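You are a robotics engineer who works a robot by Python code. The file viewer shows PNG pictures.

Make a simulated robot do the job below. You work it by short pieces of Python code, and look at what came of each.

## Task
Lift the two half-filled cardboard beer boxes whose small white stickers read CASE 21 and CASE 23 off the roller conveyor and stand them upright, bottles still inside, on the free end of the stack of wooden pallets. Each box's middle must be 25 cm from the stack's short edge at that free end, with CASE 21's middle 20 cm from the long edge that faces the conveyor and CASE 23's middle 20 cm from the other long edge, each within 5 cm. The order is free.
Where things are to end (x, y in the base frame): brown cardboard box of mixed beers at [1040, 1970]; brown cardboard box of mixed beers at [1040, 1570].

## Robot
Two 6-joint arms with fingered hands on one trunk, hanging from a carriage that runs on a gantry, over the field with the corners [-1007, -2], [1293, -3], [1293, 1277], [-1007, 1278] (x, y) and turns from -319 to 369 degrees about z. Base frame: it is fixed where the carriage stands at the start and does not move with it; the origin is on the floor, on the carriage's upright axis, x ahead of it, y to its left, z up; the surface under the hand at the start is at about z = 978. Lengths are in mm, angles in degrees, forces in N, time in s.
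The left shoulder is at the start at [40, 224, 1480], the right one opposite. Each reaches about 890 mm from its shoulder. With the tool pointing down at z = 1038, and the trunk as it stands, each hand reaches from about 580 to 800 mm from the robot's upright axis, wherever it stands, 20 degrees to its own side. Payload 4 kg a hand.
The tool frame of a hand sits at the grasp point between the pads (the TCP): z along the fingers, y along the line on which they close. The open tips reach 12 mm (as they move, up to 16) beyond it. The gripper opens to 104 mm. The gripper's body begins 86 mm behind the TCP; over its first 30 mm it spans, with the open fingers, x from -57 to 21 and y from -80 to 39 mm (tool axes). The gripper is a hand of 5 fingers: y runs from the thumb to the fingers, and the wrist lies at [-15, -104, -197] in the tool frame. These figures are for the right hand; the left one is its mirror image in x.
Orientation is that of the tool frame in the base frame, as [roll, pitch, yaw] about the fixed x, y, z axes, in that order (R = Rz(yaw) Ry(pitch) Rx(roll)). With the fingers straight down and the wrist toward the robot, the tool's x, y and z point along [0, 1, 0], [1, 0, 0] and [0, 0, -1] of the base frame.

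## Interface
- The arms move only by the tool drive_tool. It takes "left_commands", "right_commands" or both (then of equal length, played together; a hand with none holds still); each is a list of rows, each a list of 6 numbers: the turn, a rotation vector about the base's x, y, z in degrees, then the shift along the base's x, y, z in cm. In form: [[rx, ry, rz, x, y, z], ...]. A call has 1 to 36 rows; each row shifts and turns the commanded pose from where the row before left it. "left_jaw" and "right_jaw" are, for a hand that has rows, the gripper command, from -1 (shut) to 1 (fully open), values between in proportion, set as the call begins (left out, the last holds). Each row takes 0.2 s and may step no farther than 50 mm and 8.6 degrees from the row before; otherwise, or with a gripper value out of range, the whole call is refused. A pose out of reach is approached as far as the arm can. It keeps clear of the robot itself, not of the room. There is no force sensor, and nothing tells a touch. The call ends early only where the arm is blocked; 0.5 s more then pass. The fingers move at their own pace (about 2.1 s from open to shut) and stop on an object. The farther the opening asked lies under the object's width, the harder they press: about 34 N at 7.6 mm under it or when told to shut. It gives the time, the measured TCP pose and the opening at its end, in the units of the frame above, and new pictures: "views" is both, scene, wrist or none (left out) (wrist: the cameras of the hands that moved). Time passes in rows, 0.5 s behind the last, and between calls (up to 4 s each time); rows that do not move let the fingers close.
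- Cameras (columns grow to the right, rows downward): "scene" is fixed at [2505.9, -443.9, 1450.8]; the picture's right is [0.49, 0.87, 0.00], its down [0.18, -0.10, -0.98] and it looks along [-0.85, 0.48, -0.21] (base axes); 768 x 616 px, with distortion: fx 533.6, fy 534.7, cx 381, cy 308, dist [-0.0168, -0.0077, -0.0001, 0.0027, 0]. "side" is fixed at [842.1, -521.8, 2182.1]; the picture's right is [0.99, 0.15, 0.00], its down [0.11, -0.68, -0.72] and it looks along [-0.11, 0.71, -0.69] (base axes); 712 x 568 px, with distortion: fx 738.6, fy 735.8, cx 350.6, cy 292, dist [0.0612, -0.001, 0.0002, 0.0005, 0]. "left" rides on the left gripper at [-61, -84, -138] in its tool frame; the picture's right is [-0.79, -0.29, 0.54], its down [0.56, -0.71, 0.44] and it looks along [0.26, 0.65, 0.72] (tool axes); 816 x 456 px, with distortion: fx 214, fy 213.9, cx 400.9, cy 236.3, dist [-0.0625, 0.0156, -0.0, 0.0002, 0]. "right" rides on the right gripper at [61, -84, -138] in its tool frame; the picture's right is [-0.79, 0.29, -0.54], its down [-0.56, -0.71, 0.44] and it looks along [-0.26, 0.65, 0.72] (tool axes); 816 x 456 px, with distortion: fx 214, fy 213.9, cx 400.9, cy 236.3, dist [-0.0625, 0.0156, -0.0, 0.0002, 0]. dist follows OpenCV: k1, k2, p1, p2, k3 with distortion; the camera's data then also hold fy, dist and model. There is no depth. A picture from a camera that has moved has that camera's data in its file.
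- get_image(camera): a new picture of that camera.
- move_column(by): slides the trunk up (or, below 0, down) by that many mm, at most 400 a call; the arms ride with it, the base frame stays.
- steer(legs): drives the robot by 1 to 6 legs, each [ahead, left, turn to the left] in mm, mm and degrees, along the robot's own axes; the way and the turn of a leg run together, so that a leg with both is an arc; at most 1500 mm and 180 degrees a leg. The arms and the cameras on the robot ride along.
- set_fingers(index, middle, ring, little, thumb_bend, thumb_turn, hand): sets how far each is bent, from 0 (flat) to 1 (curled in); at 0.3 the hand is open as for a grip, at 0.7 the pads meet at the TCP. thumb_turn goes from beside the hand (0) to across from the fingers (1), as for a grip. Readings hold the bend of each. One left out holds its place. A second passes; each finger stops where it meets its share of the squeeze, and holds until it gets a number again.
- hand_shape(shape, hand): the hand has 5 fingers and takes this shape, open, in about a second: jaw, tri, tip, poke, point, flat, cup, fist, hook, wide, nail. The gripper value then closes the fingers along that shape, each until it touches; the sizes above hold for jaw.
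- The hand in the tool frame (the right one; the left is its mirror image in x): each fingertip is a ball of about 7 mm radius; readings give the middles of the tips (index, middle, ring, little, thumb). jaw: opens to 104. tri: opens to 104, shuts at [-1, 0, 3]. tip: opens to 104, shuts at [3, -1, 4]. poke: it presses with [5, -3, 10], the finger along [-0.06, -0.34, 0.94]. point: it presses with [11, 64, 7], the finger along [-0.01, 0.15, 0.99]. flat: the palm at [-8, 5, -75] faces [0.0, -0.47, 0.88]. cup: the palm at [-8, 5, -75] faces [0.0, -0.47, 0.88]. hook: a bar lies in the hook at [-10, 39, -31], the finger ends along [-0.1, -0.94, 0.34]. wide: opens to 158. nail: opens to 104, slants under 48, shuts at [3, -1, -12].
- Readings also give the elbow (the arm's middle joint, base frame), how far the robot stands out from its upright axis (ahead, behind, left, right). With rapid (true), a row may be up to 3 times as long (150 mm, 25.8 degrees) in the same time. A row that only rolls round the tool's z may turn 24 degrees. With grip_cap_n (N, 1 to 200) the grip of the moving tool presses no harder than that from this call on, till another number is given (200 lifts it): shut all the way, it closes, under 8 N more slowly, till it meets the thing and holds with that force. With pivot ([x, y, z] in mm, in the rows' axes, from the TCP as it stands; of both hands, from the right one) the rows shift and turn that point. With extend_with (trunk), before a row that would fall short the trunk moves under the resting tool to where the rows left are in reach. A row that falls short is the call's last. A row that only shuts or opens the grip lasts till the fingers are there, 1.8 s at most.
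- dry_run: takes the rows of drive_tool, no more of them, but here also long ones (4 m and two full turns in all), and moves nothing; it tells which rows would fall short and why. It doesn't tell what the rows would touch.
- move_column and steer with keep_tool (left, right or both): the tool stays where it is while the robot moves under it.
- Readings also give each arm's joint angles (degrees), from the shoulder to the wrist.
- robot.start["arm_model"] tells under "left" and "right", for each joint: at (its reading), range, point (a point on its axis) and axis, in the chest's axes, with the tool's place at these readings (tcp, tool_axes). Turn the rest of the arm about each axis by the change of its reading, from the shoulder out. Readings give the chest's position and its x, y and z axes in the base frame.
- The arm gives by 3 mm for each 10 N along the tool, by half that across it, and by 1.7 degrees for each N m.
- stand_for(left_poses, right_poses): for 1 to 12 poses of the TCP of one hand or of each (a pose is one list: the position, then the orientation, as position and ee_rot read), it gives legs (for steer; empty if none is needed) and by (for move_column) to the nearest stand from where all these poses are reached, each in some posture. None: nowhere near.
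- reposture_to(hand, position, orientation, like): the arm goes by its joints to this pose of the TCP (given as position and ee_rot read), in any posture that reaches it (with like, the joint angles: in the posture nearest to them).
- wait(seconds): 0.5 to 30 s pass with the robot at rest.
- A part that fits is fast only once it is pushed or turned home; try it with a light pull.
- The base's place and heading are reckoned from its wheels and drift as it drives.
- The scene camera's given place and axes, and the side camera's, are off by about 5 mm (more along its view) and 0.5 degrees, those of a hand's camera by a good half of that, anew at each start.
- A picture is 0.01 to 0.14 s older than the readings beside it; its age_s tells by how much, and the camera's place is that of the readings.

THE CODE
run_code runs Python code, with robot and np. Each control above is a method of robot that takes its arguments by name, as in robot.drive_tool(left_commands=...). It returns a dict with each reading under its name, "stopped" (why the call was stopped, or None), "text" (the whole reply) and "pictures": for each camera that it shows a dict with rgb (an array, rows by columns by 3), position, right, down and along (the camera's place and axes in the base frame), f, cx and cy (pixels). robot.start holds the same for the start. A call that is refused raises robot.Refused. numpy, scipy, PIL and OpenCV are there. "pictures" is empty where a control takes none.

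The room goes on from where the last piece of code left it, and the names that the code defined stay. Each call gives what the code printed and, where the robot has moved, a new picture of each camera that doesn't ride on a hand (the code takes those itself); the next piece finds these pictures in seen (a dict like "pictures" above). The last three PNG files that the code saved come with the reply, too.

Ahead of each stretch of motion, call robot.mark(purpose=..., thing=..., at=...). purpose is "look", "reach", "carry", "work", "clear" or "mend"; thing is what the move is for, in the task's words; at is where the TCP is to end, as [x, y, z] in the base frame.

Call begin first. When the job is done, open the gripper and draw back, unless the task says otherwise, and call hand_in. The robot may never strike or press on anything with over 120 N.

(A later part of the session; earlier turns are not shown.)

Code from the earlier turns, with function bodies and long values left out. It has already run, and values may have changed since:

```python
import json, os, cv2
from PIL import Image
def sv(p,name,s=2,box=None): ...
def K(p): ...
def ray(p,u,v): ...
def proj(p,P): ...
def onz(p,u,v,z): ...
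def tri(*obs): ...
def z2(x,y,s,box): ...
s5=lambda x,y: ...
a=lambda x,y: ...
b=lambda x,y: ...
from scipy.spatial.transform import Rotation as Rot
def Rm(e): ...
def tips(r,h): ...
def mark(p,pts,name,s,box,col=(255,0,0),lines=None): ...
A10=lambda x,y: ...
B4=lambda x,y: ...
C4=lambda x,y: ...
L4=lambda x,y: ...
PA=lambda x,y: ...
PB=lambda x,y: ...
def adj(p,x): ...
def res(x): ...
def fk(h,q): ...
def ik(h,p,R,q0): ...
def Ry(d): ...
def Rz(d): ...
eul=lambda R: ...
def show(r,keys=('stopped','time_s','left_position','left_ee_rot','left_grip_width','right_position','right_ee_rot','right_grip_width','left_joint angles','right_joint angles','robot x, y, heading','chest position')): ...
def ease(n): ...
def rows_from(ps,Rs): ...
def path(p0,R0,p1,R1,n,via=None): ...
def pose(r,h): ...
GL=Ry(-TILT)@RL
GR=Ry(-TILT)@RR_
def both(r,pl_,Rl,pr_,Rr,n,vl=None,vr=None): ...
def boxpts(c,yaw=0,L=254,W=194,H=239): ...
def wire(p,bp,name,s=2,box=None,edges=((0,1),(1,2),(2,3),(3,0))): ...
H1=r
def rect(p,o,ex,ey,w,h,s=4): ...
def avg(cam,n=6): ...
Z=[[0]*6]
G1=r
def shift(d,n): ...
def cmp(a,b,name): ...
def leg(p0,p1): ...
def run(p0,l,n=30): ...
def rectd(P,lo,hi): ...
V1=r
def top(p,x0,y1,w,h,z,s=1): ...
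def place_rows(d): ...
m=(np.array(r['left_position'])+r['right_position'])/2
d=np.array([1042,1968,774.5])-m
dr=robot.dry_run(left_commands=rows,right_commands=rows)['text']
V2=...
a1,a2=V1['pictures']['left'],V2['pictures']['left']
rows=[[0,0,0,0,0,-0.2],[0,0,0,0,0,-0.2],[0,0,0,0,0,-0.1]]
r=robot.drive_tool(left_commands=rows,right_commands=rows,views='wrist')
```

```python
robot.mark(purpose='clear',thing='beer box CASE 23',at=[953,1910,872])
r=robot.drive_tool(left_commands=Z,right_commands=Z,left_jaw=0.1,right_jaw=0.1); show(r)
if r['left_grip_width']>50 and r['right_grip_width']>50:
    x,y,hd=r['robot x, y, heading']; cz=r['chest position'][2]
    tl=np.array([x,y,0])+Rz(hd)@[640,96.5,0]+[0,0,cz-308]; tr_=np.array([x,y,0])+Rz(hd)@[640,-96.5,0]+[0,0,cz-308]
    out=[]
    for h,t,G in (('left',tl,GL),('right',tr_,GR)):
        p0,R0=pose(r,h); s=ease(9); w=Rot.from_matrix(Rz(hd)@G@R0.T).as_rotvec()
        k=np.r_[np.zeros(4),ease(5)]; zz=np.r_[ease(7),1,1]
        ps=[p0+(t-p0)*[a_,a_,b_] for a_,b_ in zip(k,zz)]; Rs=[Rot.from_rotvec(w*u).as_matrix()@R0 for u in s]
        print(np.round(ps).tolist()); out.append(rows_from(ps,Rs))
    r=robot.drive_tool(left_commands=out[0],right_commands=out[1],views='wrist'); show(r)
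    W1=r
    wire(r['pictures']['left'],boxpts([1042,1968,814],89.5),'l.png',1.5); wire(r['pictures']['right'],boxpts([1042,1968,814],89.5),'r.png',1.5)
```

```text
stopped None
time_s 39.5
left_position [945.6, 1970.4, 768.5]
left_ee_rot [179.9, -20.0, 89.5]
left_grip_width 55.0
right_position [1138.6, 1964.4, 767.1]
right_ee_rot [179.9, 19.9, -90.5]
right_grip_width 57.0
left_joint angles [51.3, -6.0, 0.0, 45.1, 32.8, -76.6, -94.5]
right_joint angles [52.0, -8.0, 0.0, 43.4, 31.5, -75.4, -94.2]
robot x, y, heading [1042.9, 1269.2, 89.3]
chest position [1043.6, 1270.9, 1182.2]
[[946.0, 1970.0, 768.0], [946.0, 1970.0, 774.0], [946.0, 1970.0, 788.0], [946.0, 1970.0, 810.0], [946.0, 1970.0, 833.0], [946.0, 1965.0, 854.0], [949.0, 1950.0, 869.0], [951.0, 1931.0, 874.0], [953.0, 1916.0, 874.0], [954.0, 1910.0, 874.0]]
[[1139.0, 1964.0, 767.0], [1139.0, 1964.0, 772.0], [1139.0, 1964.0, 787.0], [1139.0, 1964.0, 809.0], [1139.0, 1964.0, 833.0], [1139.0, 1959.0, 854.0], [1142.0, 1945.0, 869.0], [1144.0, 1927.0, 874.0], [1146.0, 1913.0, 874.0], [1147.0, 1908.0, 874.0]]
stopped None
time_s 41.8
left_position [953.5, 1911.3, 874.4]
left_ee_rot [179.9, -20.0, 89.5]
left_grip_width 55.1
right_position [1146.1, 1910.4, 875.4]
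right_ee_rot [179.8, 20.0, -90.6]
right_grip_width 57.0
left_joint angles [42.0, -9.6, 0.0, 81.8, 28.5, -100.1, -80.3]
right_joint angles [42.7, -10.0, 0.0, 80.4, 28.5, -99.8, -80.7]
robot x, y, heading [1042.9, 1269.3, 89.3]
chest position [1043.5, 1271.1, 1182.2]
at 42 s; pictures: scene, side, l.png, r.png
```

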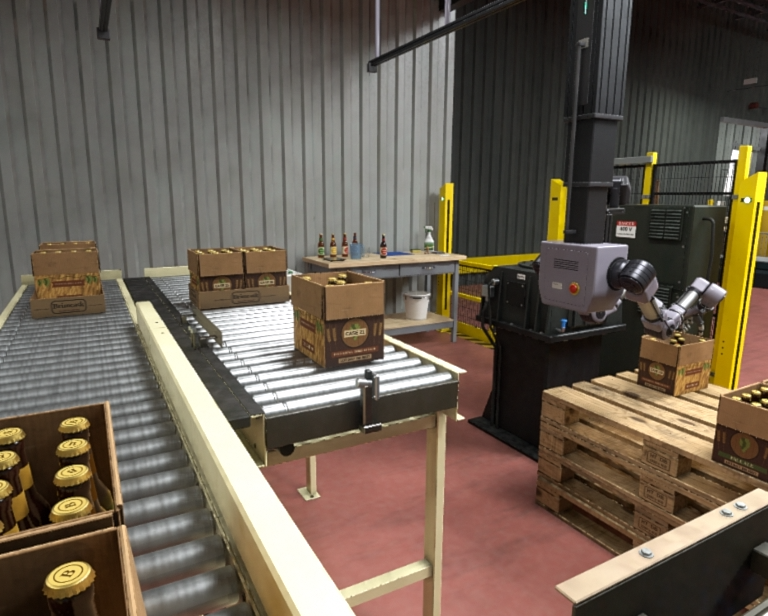

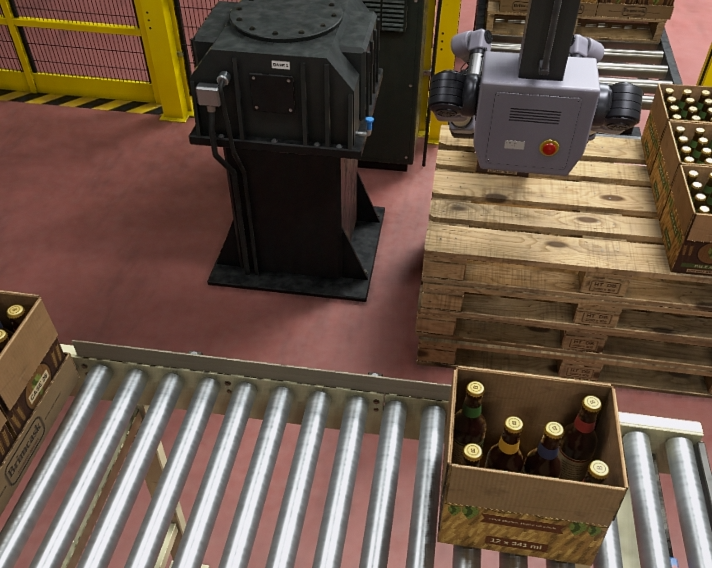

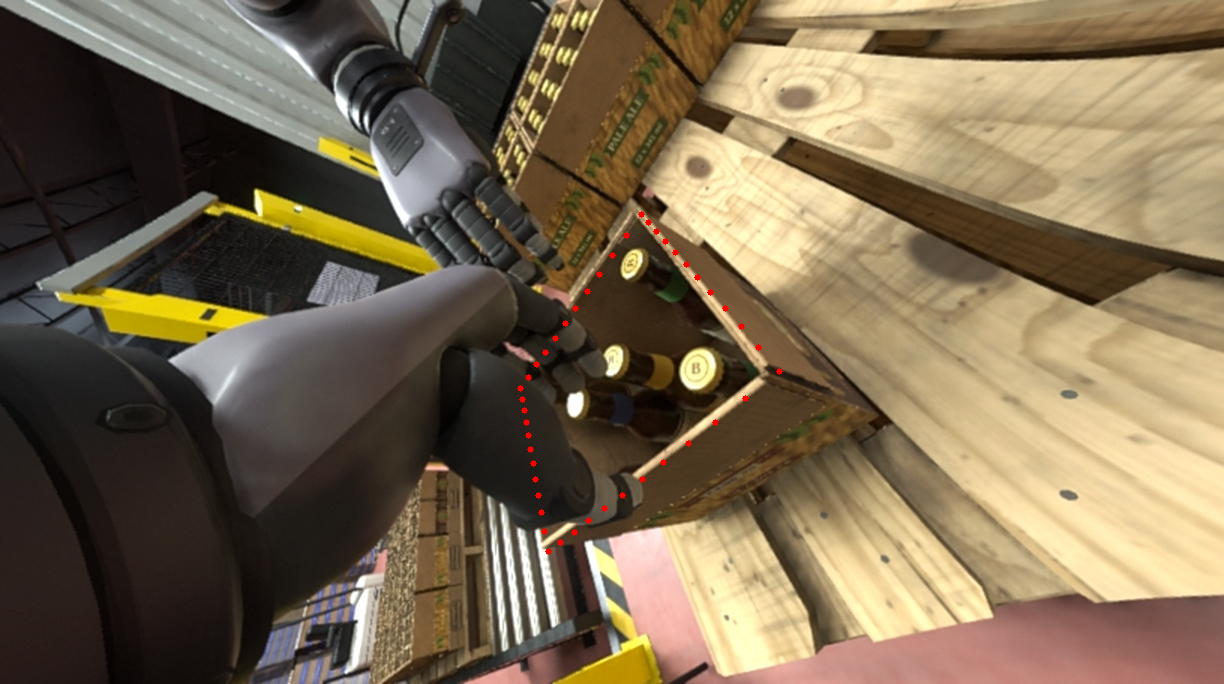

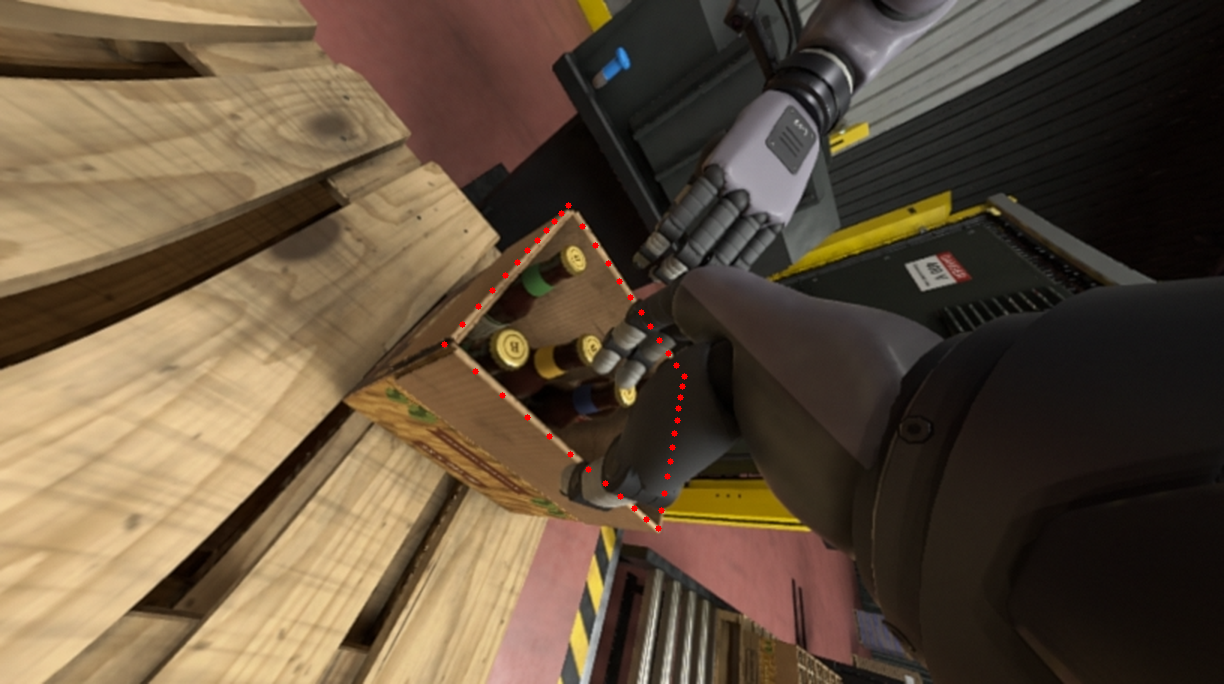

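```python
c21=np.array([1023,218.,1218.])
robot.mark(purpose='reach',thing='beer box CASE 21',at=[1023,314,1178])
r=robot.move_column(by=400); show(r)
l=leg(np.array(r['robot x, y, heading']),np.array([382,218,0.4])); print(l)
if r['stopped'] is None and min(r['left_position'][2],r['right_position'][2])>1260:
    r=robot.steer(legs=[l]); show(r)
    r['pictures']={h:robot.get_image(camera=h)['pictures'][h] for h in('left','right')}; H2=r
    wire(r['pictures']['left'],boxpts(c21),'l.png'); wire(r['pictures']['right'],boxpts(c21),'r.png')
```

```text
stopped None
time_s 47.1
left_position [955.1, 1910.5, 1274.7]
left_ee_rot [179.9, -20.0, 89.5]
left_grip_width 55.1
right_position [1145.0, 1910.0, 1275.1]
right_ee_rot [179.9, 19.9, -90.5]
right_grip_width 57.0
left_joint angles [42.1, -9.6, 0.0, 82.0, 28.5, -100.3, -80.1]
right_joint angles [42.8, -10.1, 0.0, 80.5, 28.4, -100.0, -80.5]
robot x, y, heading [1042.9, 1269.3, 89.3]
chest position [1044.4, 1270.8, 1579.9]
[-1340.4543263676485, -309.33195089038657, -88.89999999999999]
stopped None
time_s 54.0
left_position [1002.6, 315.9, 1275.3]
left_ee_rot [180.0, -20.0, -1.5]
left_grip_width 55.1
right_position [997.5, 123.6, 1274.6]
right_ee_rot [179.7, 20.0, 178.5]
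right_grip_width 57.0
left_joint angles [42.1, -9.6, 0.0, 82.0, 28.5, -100.4, -80.1]
right_joint angles [42.9, -10.0, 0.0, 80.6, 28.5, -100.1, -80.5]
robot x, y, heading [359.9, 234.8, -1.9]
chest position [360.3, 237.0, 1578.9]
at 54 s; pictures: scene, side, l.png, r.png
```

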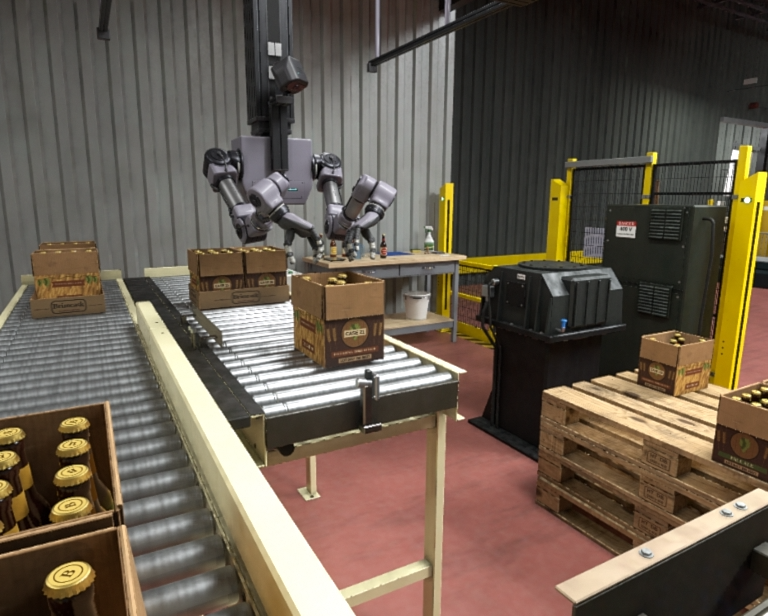

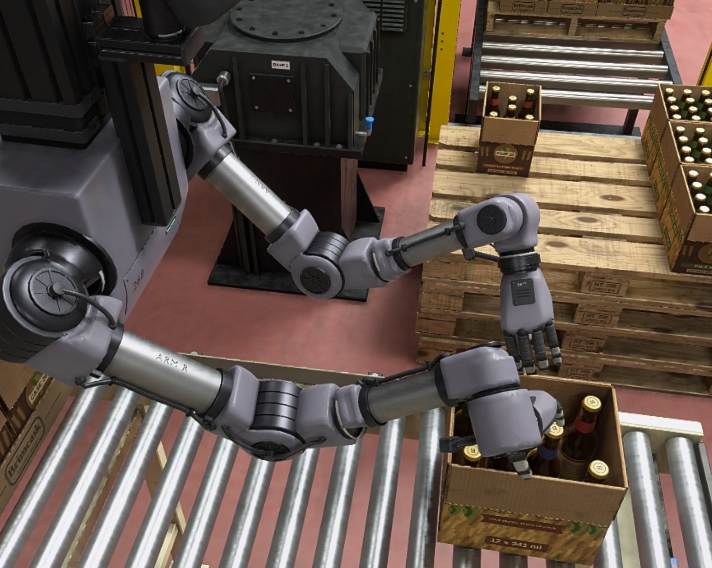

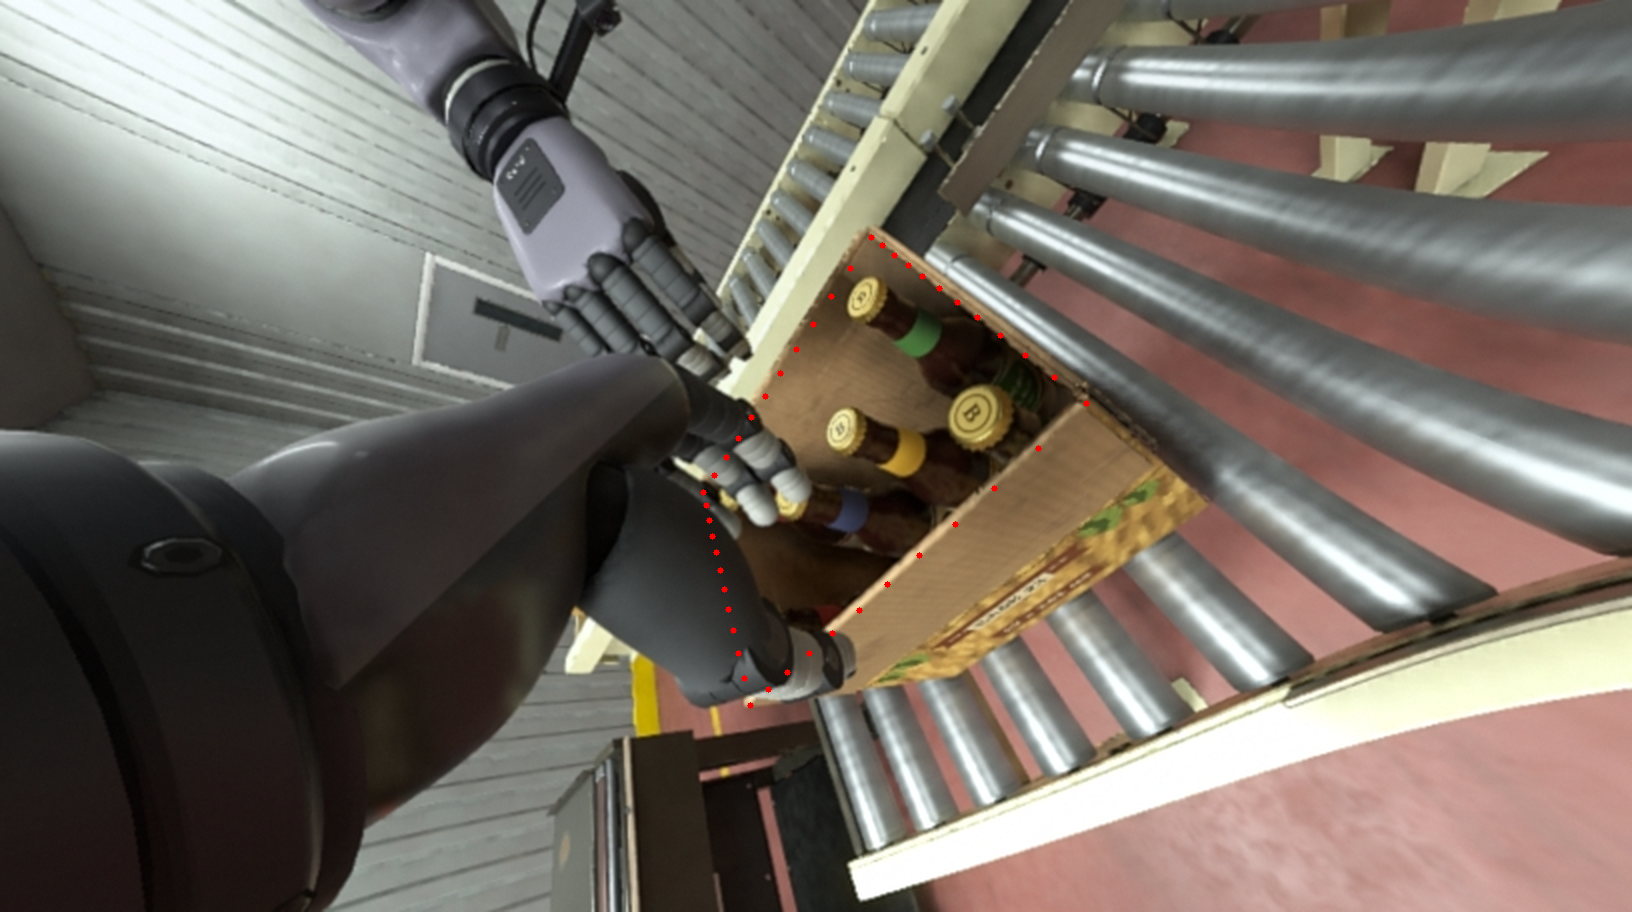

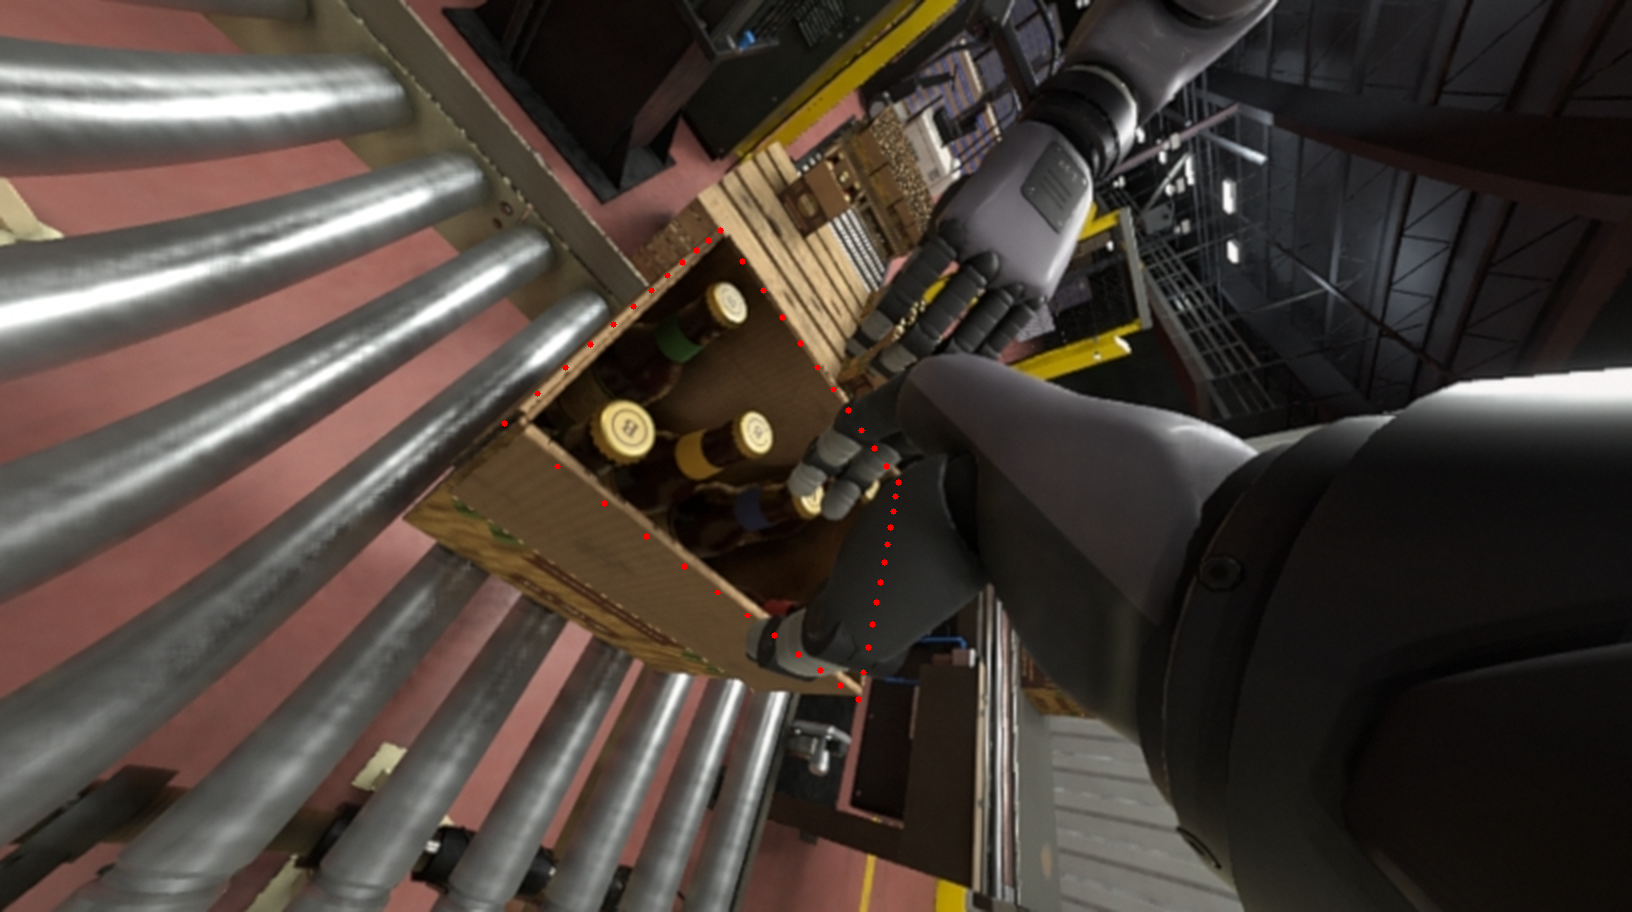

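```python
PL,PR=H2['pictures']['left'],H2['pictures']['right']
ca=tri((PL,1088/2,396/2),(PR,722/2,233/2)); cb=tri((PL,869/2,229/2),(PR,518/2,421/2)); print(ca,cb)
c21=np.array([(ca[0][0]+cb[0][0])/2+127,(ca[0][1]+cb[0][1])/2,1218.]); print(c21)
assert np.linalg.norm(c21-[1023,218,1218])<8
out=[]
for h,sg,G in (('left',1,GL),('right',-1,GR)):
    p0,R0=pose(r,h); t=c21+[0,sg*96.7,-40.5]; w=Rot.from_matrix(G@R0.T).as_rotvec()
    k=np.r_[ease(4),np.ones(4)]; zz=ease(8)
    out.append(rows_from([p0+(t-p0)*[a_,a_,b_] for a_,b_ in zip(k,zz)],[Rot.from_rotvec(w*u).as_matrix()@R0 for u in k]))
r=robot.drive_tool(left_commands=out[0],right_commands=out[1]); show(r)
if r['stopped'] is None and abs(r['left_position'][2]-1178)<4 and abs(r['right_position'][2]-1178)<4:
    r=robot.drive_tool(left_commands=Z,right_commands=Z,left_jaw=-1,right_jaw=-1,views='wrist'); show(r)
    print(r['left_fingertips'],r['right_fingertips'])
    G2=r; cmp(G1,G2,'a.png')
    Image.fromarray(rect(avg('left'),[c21[0]+140,c21[1]+97,1225],[-1,0,0],[0,0,-1],280,255,3)).save('b.png')
```

```text
(array([ 896.3,  314.1, 1218.9]), [2.4, 2.4]) (array([ 895.8,  122.5, 1222.8]), [2.9, 2.9])
[1023.05  218.3  1218.  ]
stopped None
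time_s 56.1
left_position [1021.8, 314.3, 1177.8]
left_ee_rot [179.9, -19.8, 0.0]
left_grip_width 55.1
right_position [1024.1, 120.8, 1177.6]
right_ee_rot [-179.8, 19.9, 180.0]
right_grip_width 57.0
left_joint angles [40.8, -8.3, 0.0, 66.1, 28.7, -84.8, -87.6]
right_joint angles [44.0, -8.0, 0.0, 60.5, 30.3, -84.5, -91.3]
robot x, y, heading [359.7, 234.7, -1.9]
chest position [360.1, 236.9, 1578.9]
stopped None
time_s 58.8
left_position [1022.0, 314.5, 1177.9]
left_ee_rot [180.0, -19.8, -0.2]
left_grip_width 2.0
right_position [1024.2, 122.1, 1177.9]
right_ee_rot [-179.7, 20.0, -179.3]
right_grip_width 0.0
left_joint angles [40.9, -8.4, 0.0, 66.0, 28.7, -84.9, -87.8]
right_joint angles [44.2, -8.1, 0.0, 60.1, 30.3, -84.6, -91.9]
robot x, y, heading [359.7, 234.8, -1.9]
chest position [360.1, 237.1, 1578.8]
[[-6.3, 7.1, 2.7], [10.2, 7.1, 2.9], [25.7, 6.5, 1.1], [44.4, 7.3, -11.9], [-0.1, -8.4, 2.7]] [[5.7, 3.6, 4.0], [-10.4, 4.3, 4.5], [-25.6, 4.0, 0.7], [-43.8, 4.3, -11.9], [0.1, -10.1, 1.2]]
at 59 s; pictures: scene, side, a.png, b.png
```

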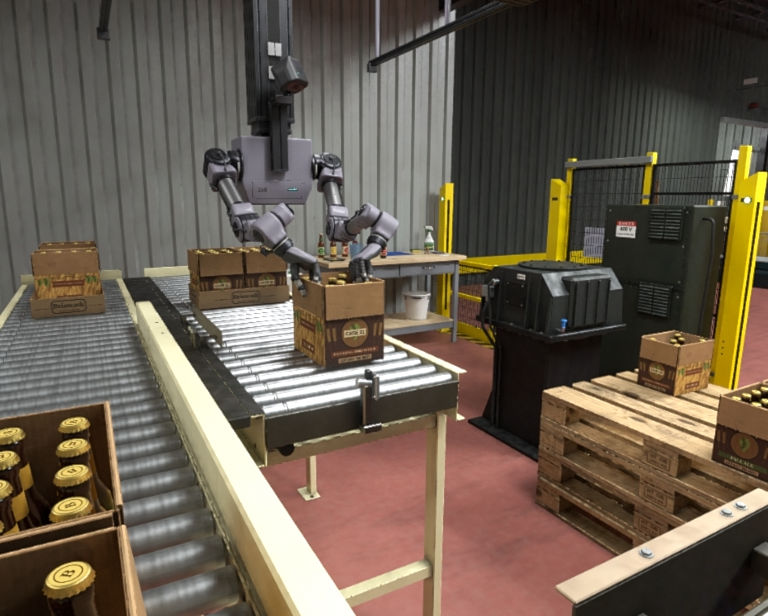

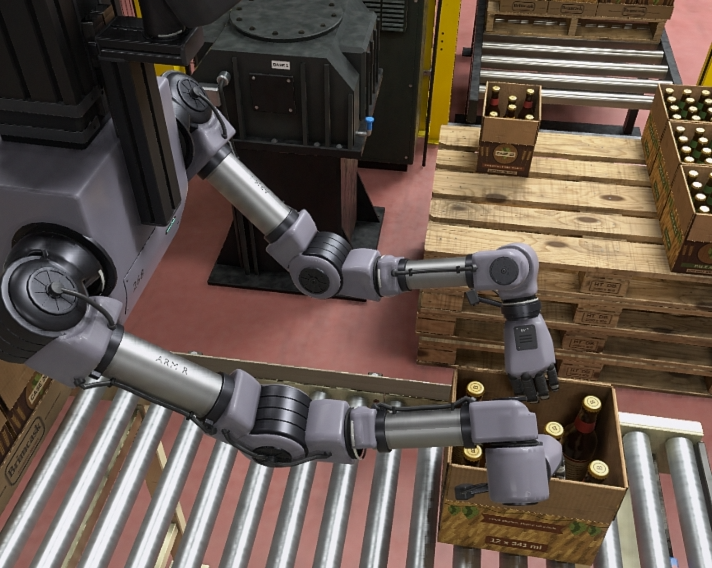

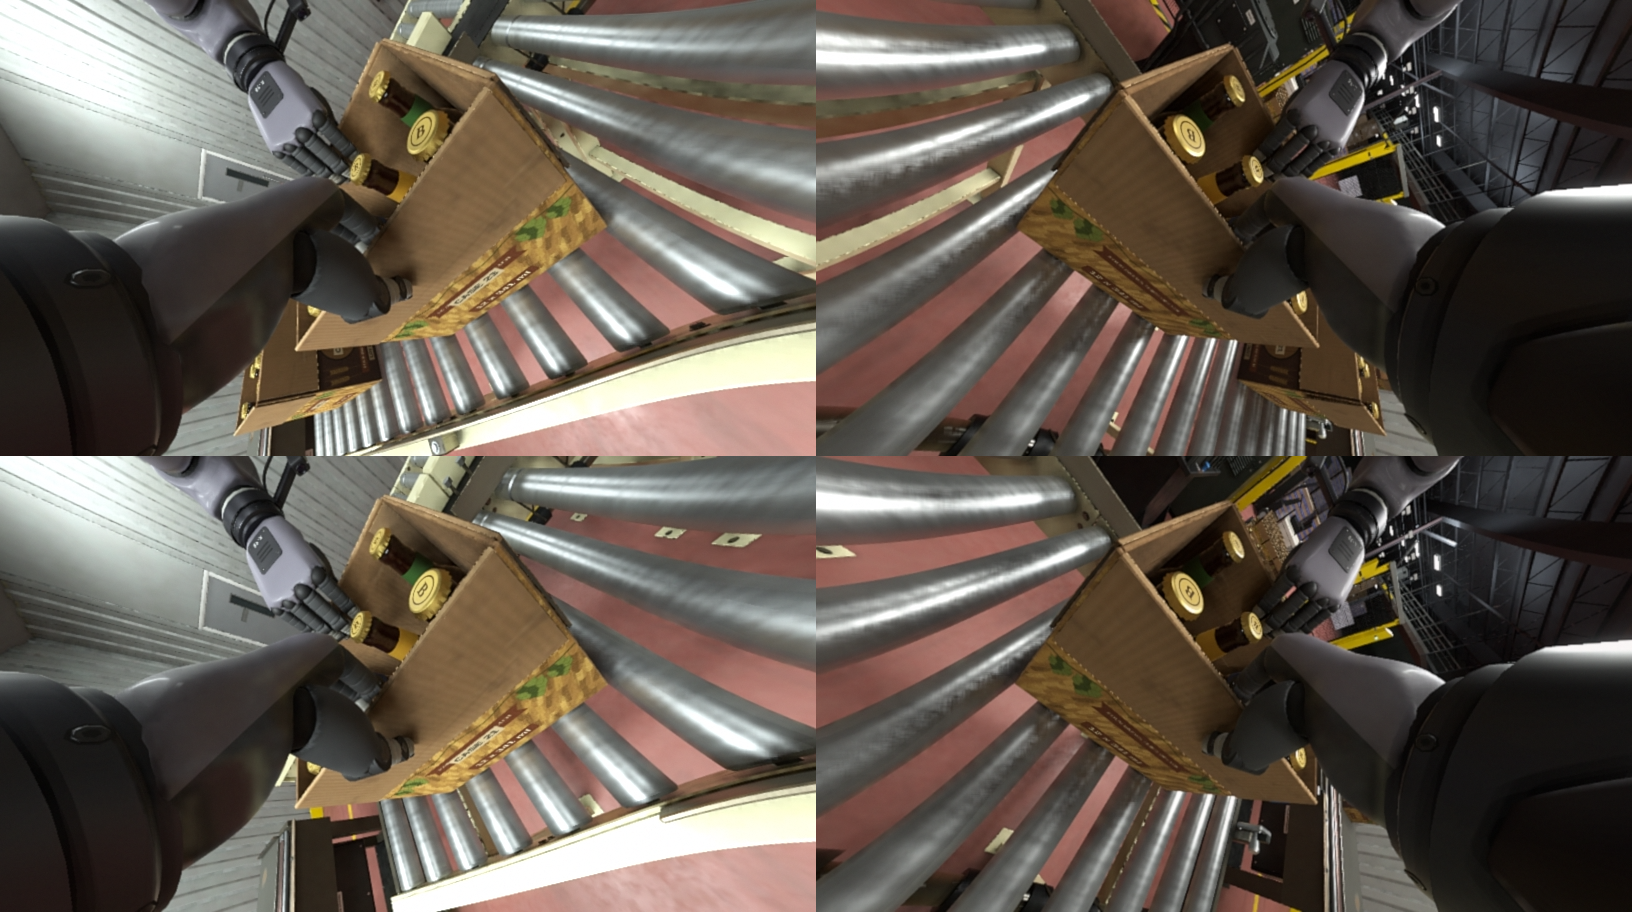

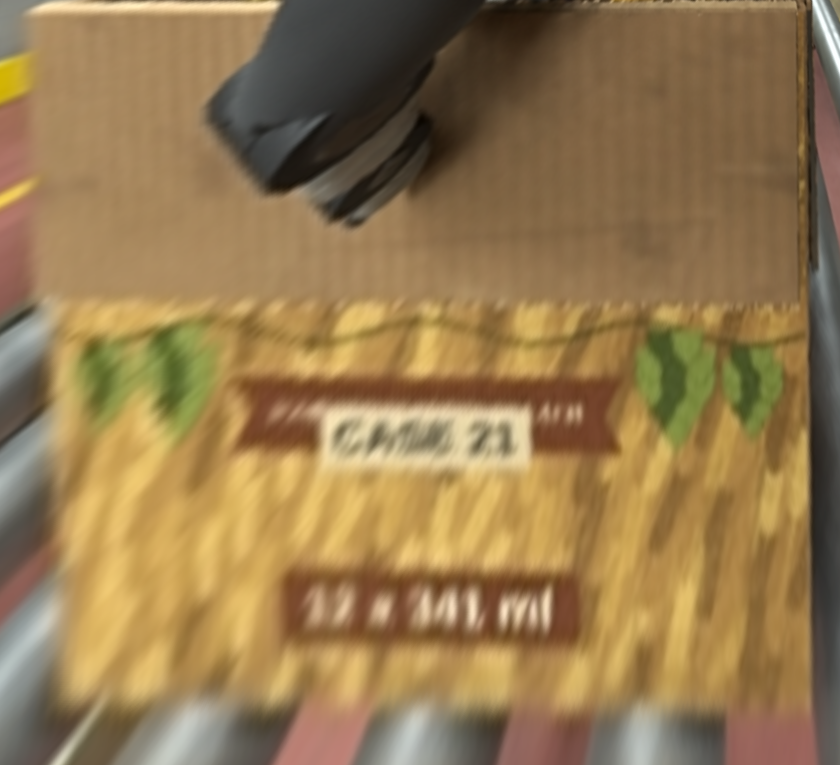

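```python
robot.mark(purpose='carry',thing='beer box CASE 21',at=[945,1570,774])
rows=shift([0,0,135],13)
r=robot.drive_tool(left_commands=rows,right_commands=rows,views='wrist'); show(r)
cmp(G2,r,'a.png'); U3=r
p0=np.array(r['robot x, y, heading']); m=(np.array(r['left_position'])+r['right_position'])/2
rel=Rz(-p0[2])[:2,:2]@(m[:2]-p0[:2]); hd=90+p0[2]
end=np.r_[np.array([1042,1569])-Rz(hd)[:2,:2]@rel,hd]; print(rel,end)
l=leg(p0,end); print(l)
tr=run(p0,l,12); print(np.round([np.r_[t,t[:2]+Rz(t[2])[:2,:2]@rel] for t in tr]))
```

```text
stopped None
time_s 62.5
left_position [1023.1, 314.0, 1313.4]
left_ee_rot [-179.7, -19.7, -0.7]
left_grip_width 0.9
right_position [1021.0, 122.4, 1312.2]
right_ee_rot [-179.9, 19.6, -179.7]
right_grip_width 0.0
left_joint angles [49.1, -9.3, 0.0, 76.7, 28.7, -101.0, -77.7]
right_joint angles [50.5, -9.0, 0.0, 73.8, 30.4, -101.2, -80.4]
robot x, y, heading [359.7, 234.8, -1.9]
chest position [358.2, 236.8, 1579.3]
[662.53622649   5.36945882] [1025.4   906.65   88.1 ]
[1049.7716140789723, 39.65736682496613, 90.0]
[[ 360.  235.   -2. 1022.  218.]
 [ 455.  242.    6. 1113.  320.]
 [ 548.  263.   14. 1188.  433.]
 [ 637.  297.   23. 1247.  557.]
 [ 721.  343.   31. 1287.  687.]
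 [ 797.  400.   39. 1308.  821.]
 [ 864.  468.   47. 1310.  958.]
 [ 921.  545.   55. 1293. 1093.]
 [ 966.  629.   64. 1256. 1224.]
 [ 999.  718.   72. 1202. 1349.]
 [1019.  811.   80. 1130. 1465.]
 [1025.  907.   88. 1042. 1569.]]
at 63 s; pictures: scene, side, a.png
```

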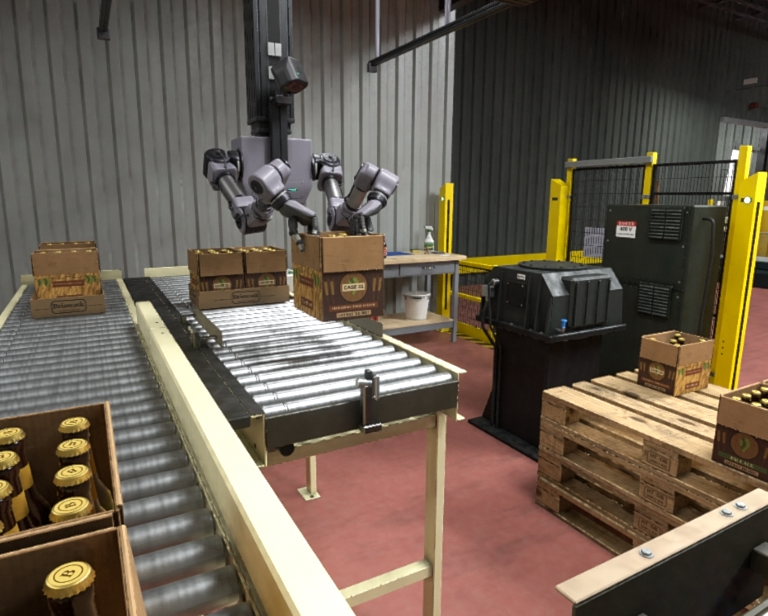

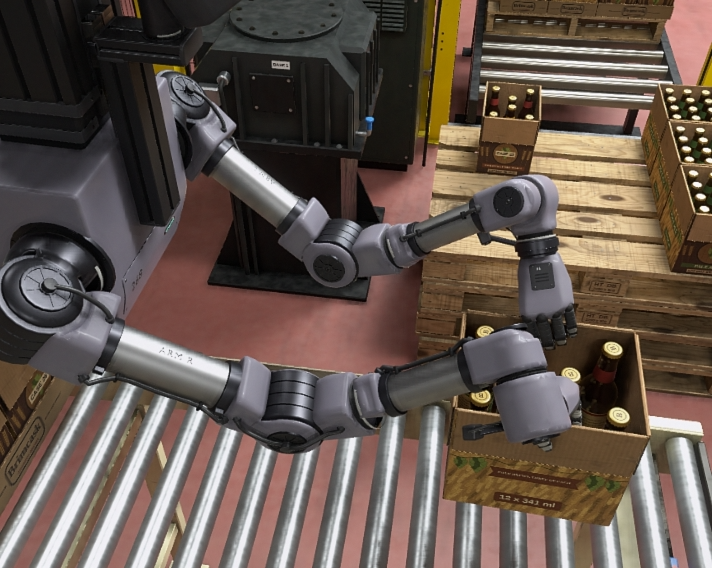

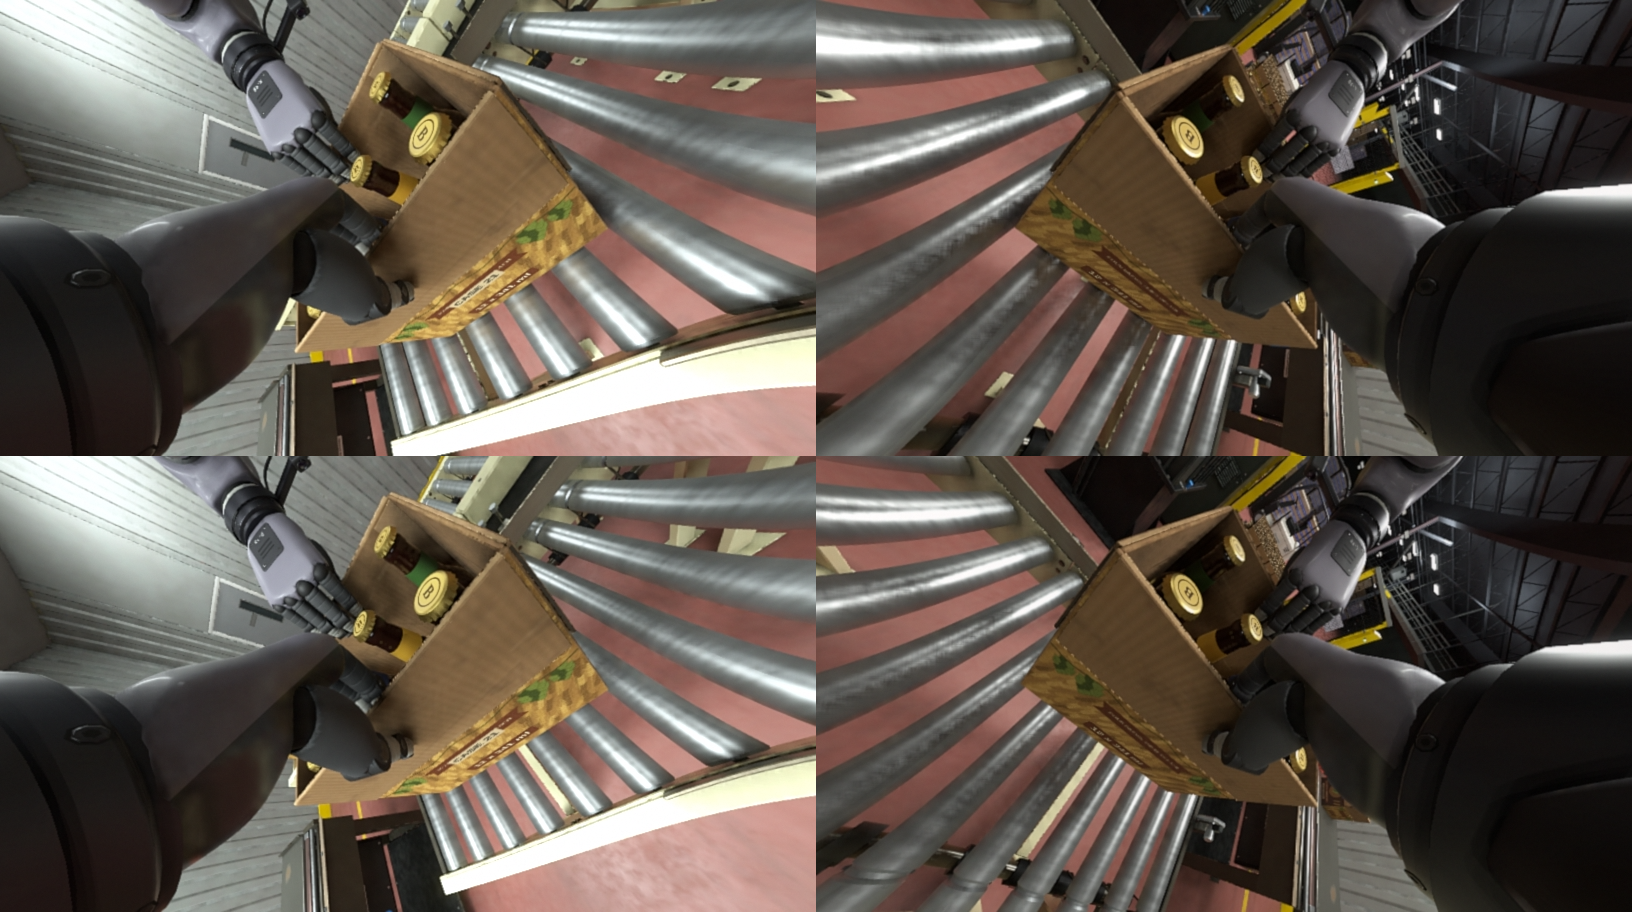

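```python
r=robot.steer(legs=[l]); show(r)
m=(np.array(r['left_position'])+r['right_position'])/2
if r['stopped'] is None and abs(m[0]-1042)<100 and abs(m[1]-1569)<70:
    r=robot.move_column(by=-400); show(r)
r['pictures']={h:robot.get_image(camera=h)['pictures'][h] for h in('left','right')}
cmp(U3,r,'a.png'); V4=r
ims=[top(p,700,2300,800,1000,574) for p in (r['pictures']['left'],r['pictures']['right'])]
for im in ims: cv2.rectangle(im,(92,131),(799,931),(255,0,0),1)
Image.fromarray(np.hstack(ims)).save('b.png')
```

```text
stopped None
time_s 68.0
left_position [966.6, 1572.2, 1313.5]
left_ee_rot [-179.8, -19.9, 88.9]
left_grip_width 0.9
right_position [1158.2, 1567.3, 1312.6]
right_ee_rot [-179.8, 19.7, -90.5]
right_grip_width 0.0
left_joint angles [48.8, -9.4, 0.0, 77.0, 28.3, -100.7, -77.5]
right_joint angles [50.5, -9.0, 0.0, 73.8, 30.4, -101.2, -80.5]
robot x, y, heading [1030.0, 908.7, 87.6]
chest position [1034.1, 906.0, 1579.0]
stopped None
time_s 73.5
left_position [966.6, 1571.3, 914.4]
left_ee_rot [-179.8, -19.9, 88.9]
left_grip_width 0.9
right_position [1158.4, 1566.5, 913.4]
right_ee_rot [-179.8, 19.4, -90.2]
right_grip_width 0.0
left_joint angles [48.8, -9.5, 0.0, 77.2, 28.3, -100.8, -77.4]
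right_joint angles [50.7, -9.0, 0.0, 73.5, 30.6, -101.4, -80.6]
robot x, y, heading [1030.0, 908.9, 87.6]
chest position [1034.7, 905.8, 1180.1]
at 73 s; pictures: scene, side, a.png, b.png
```

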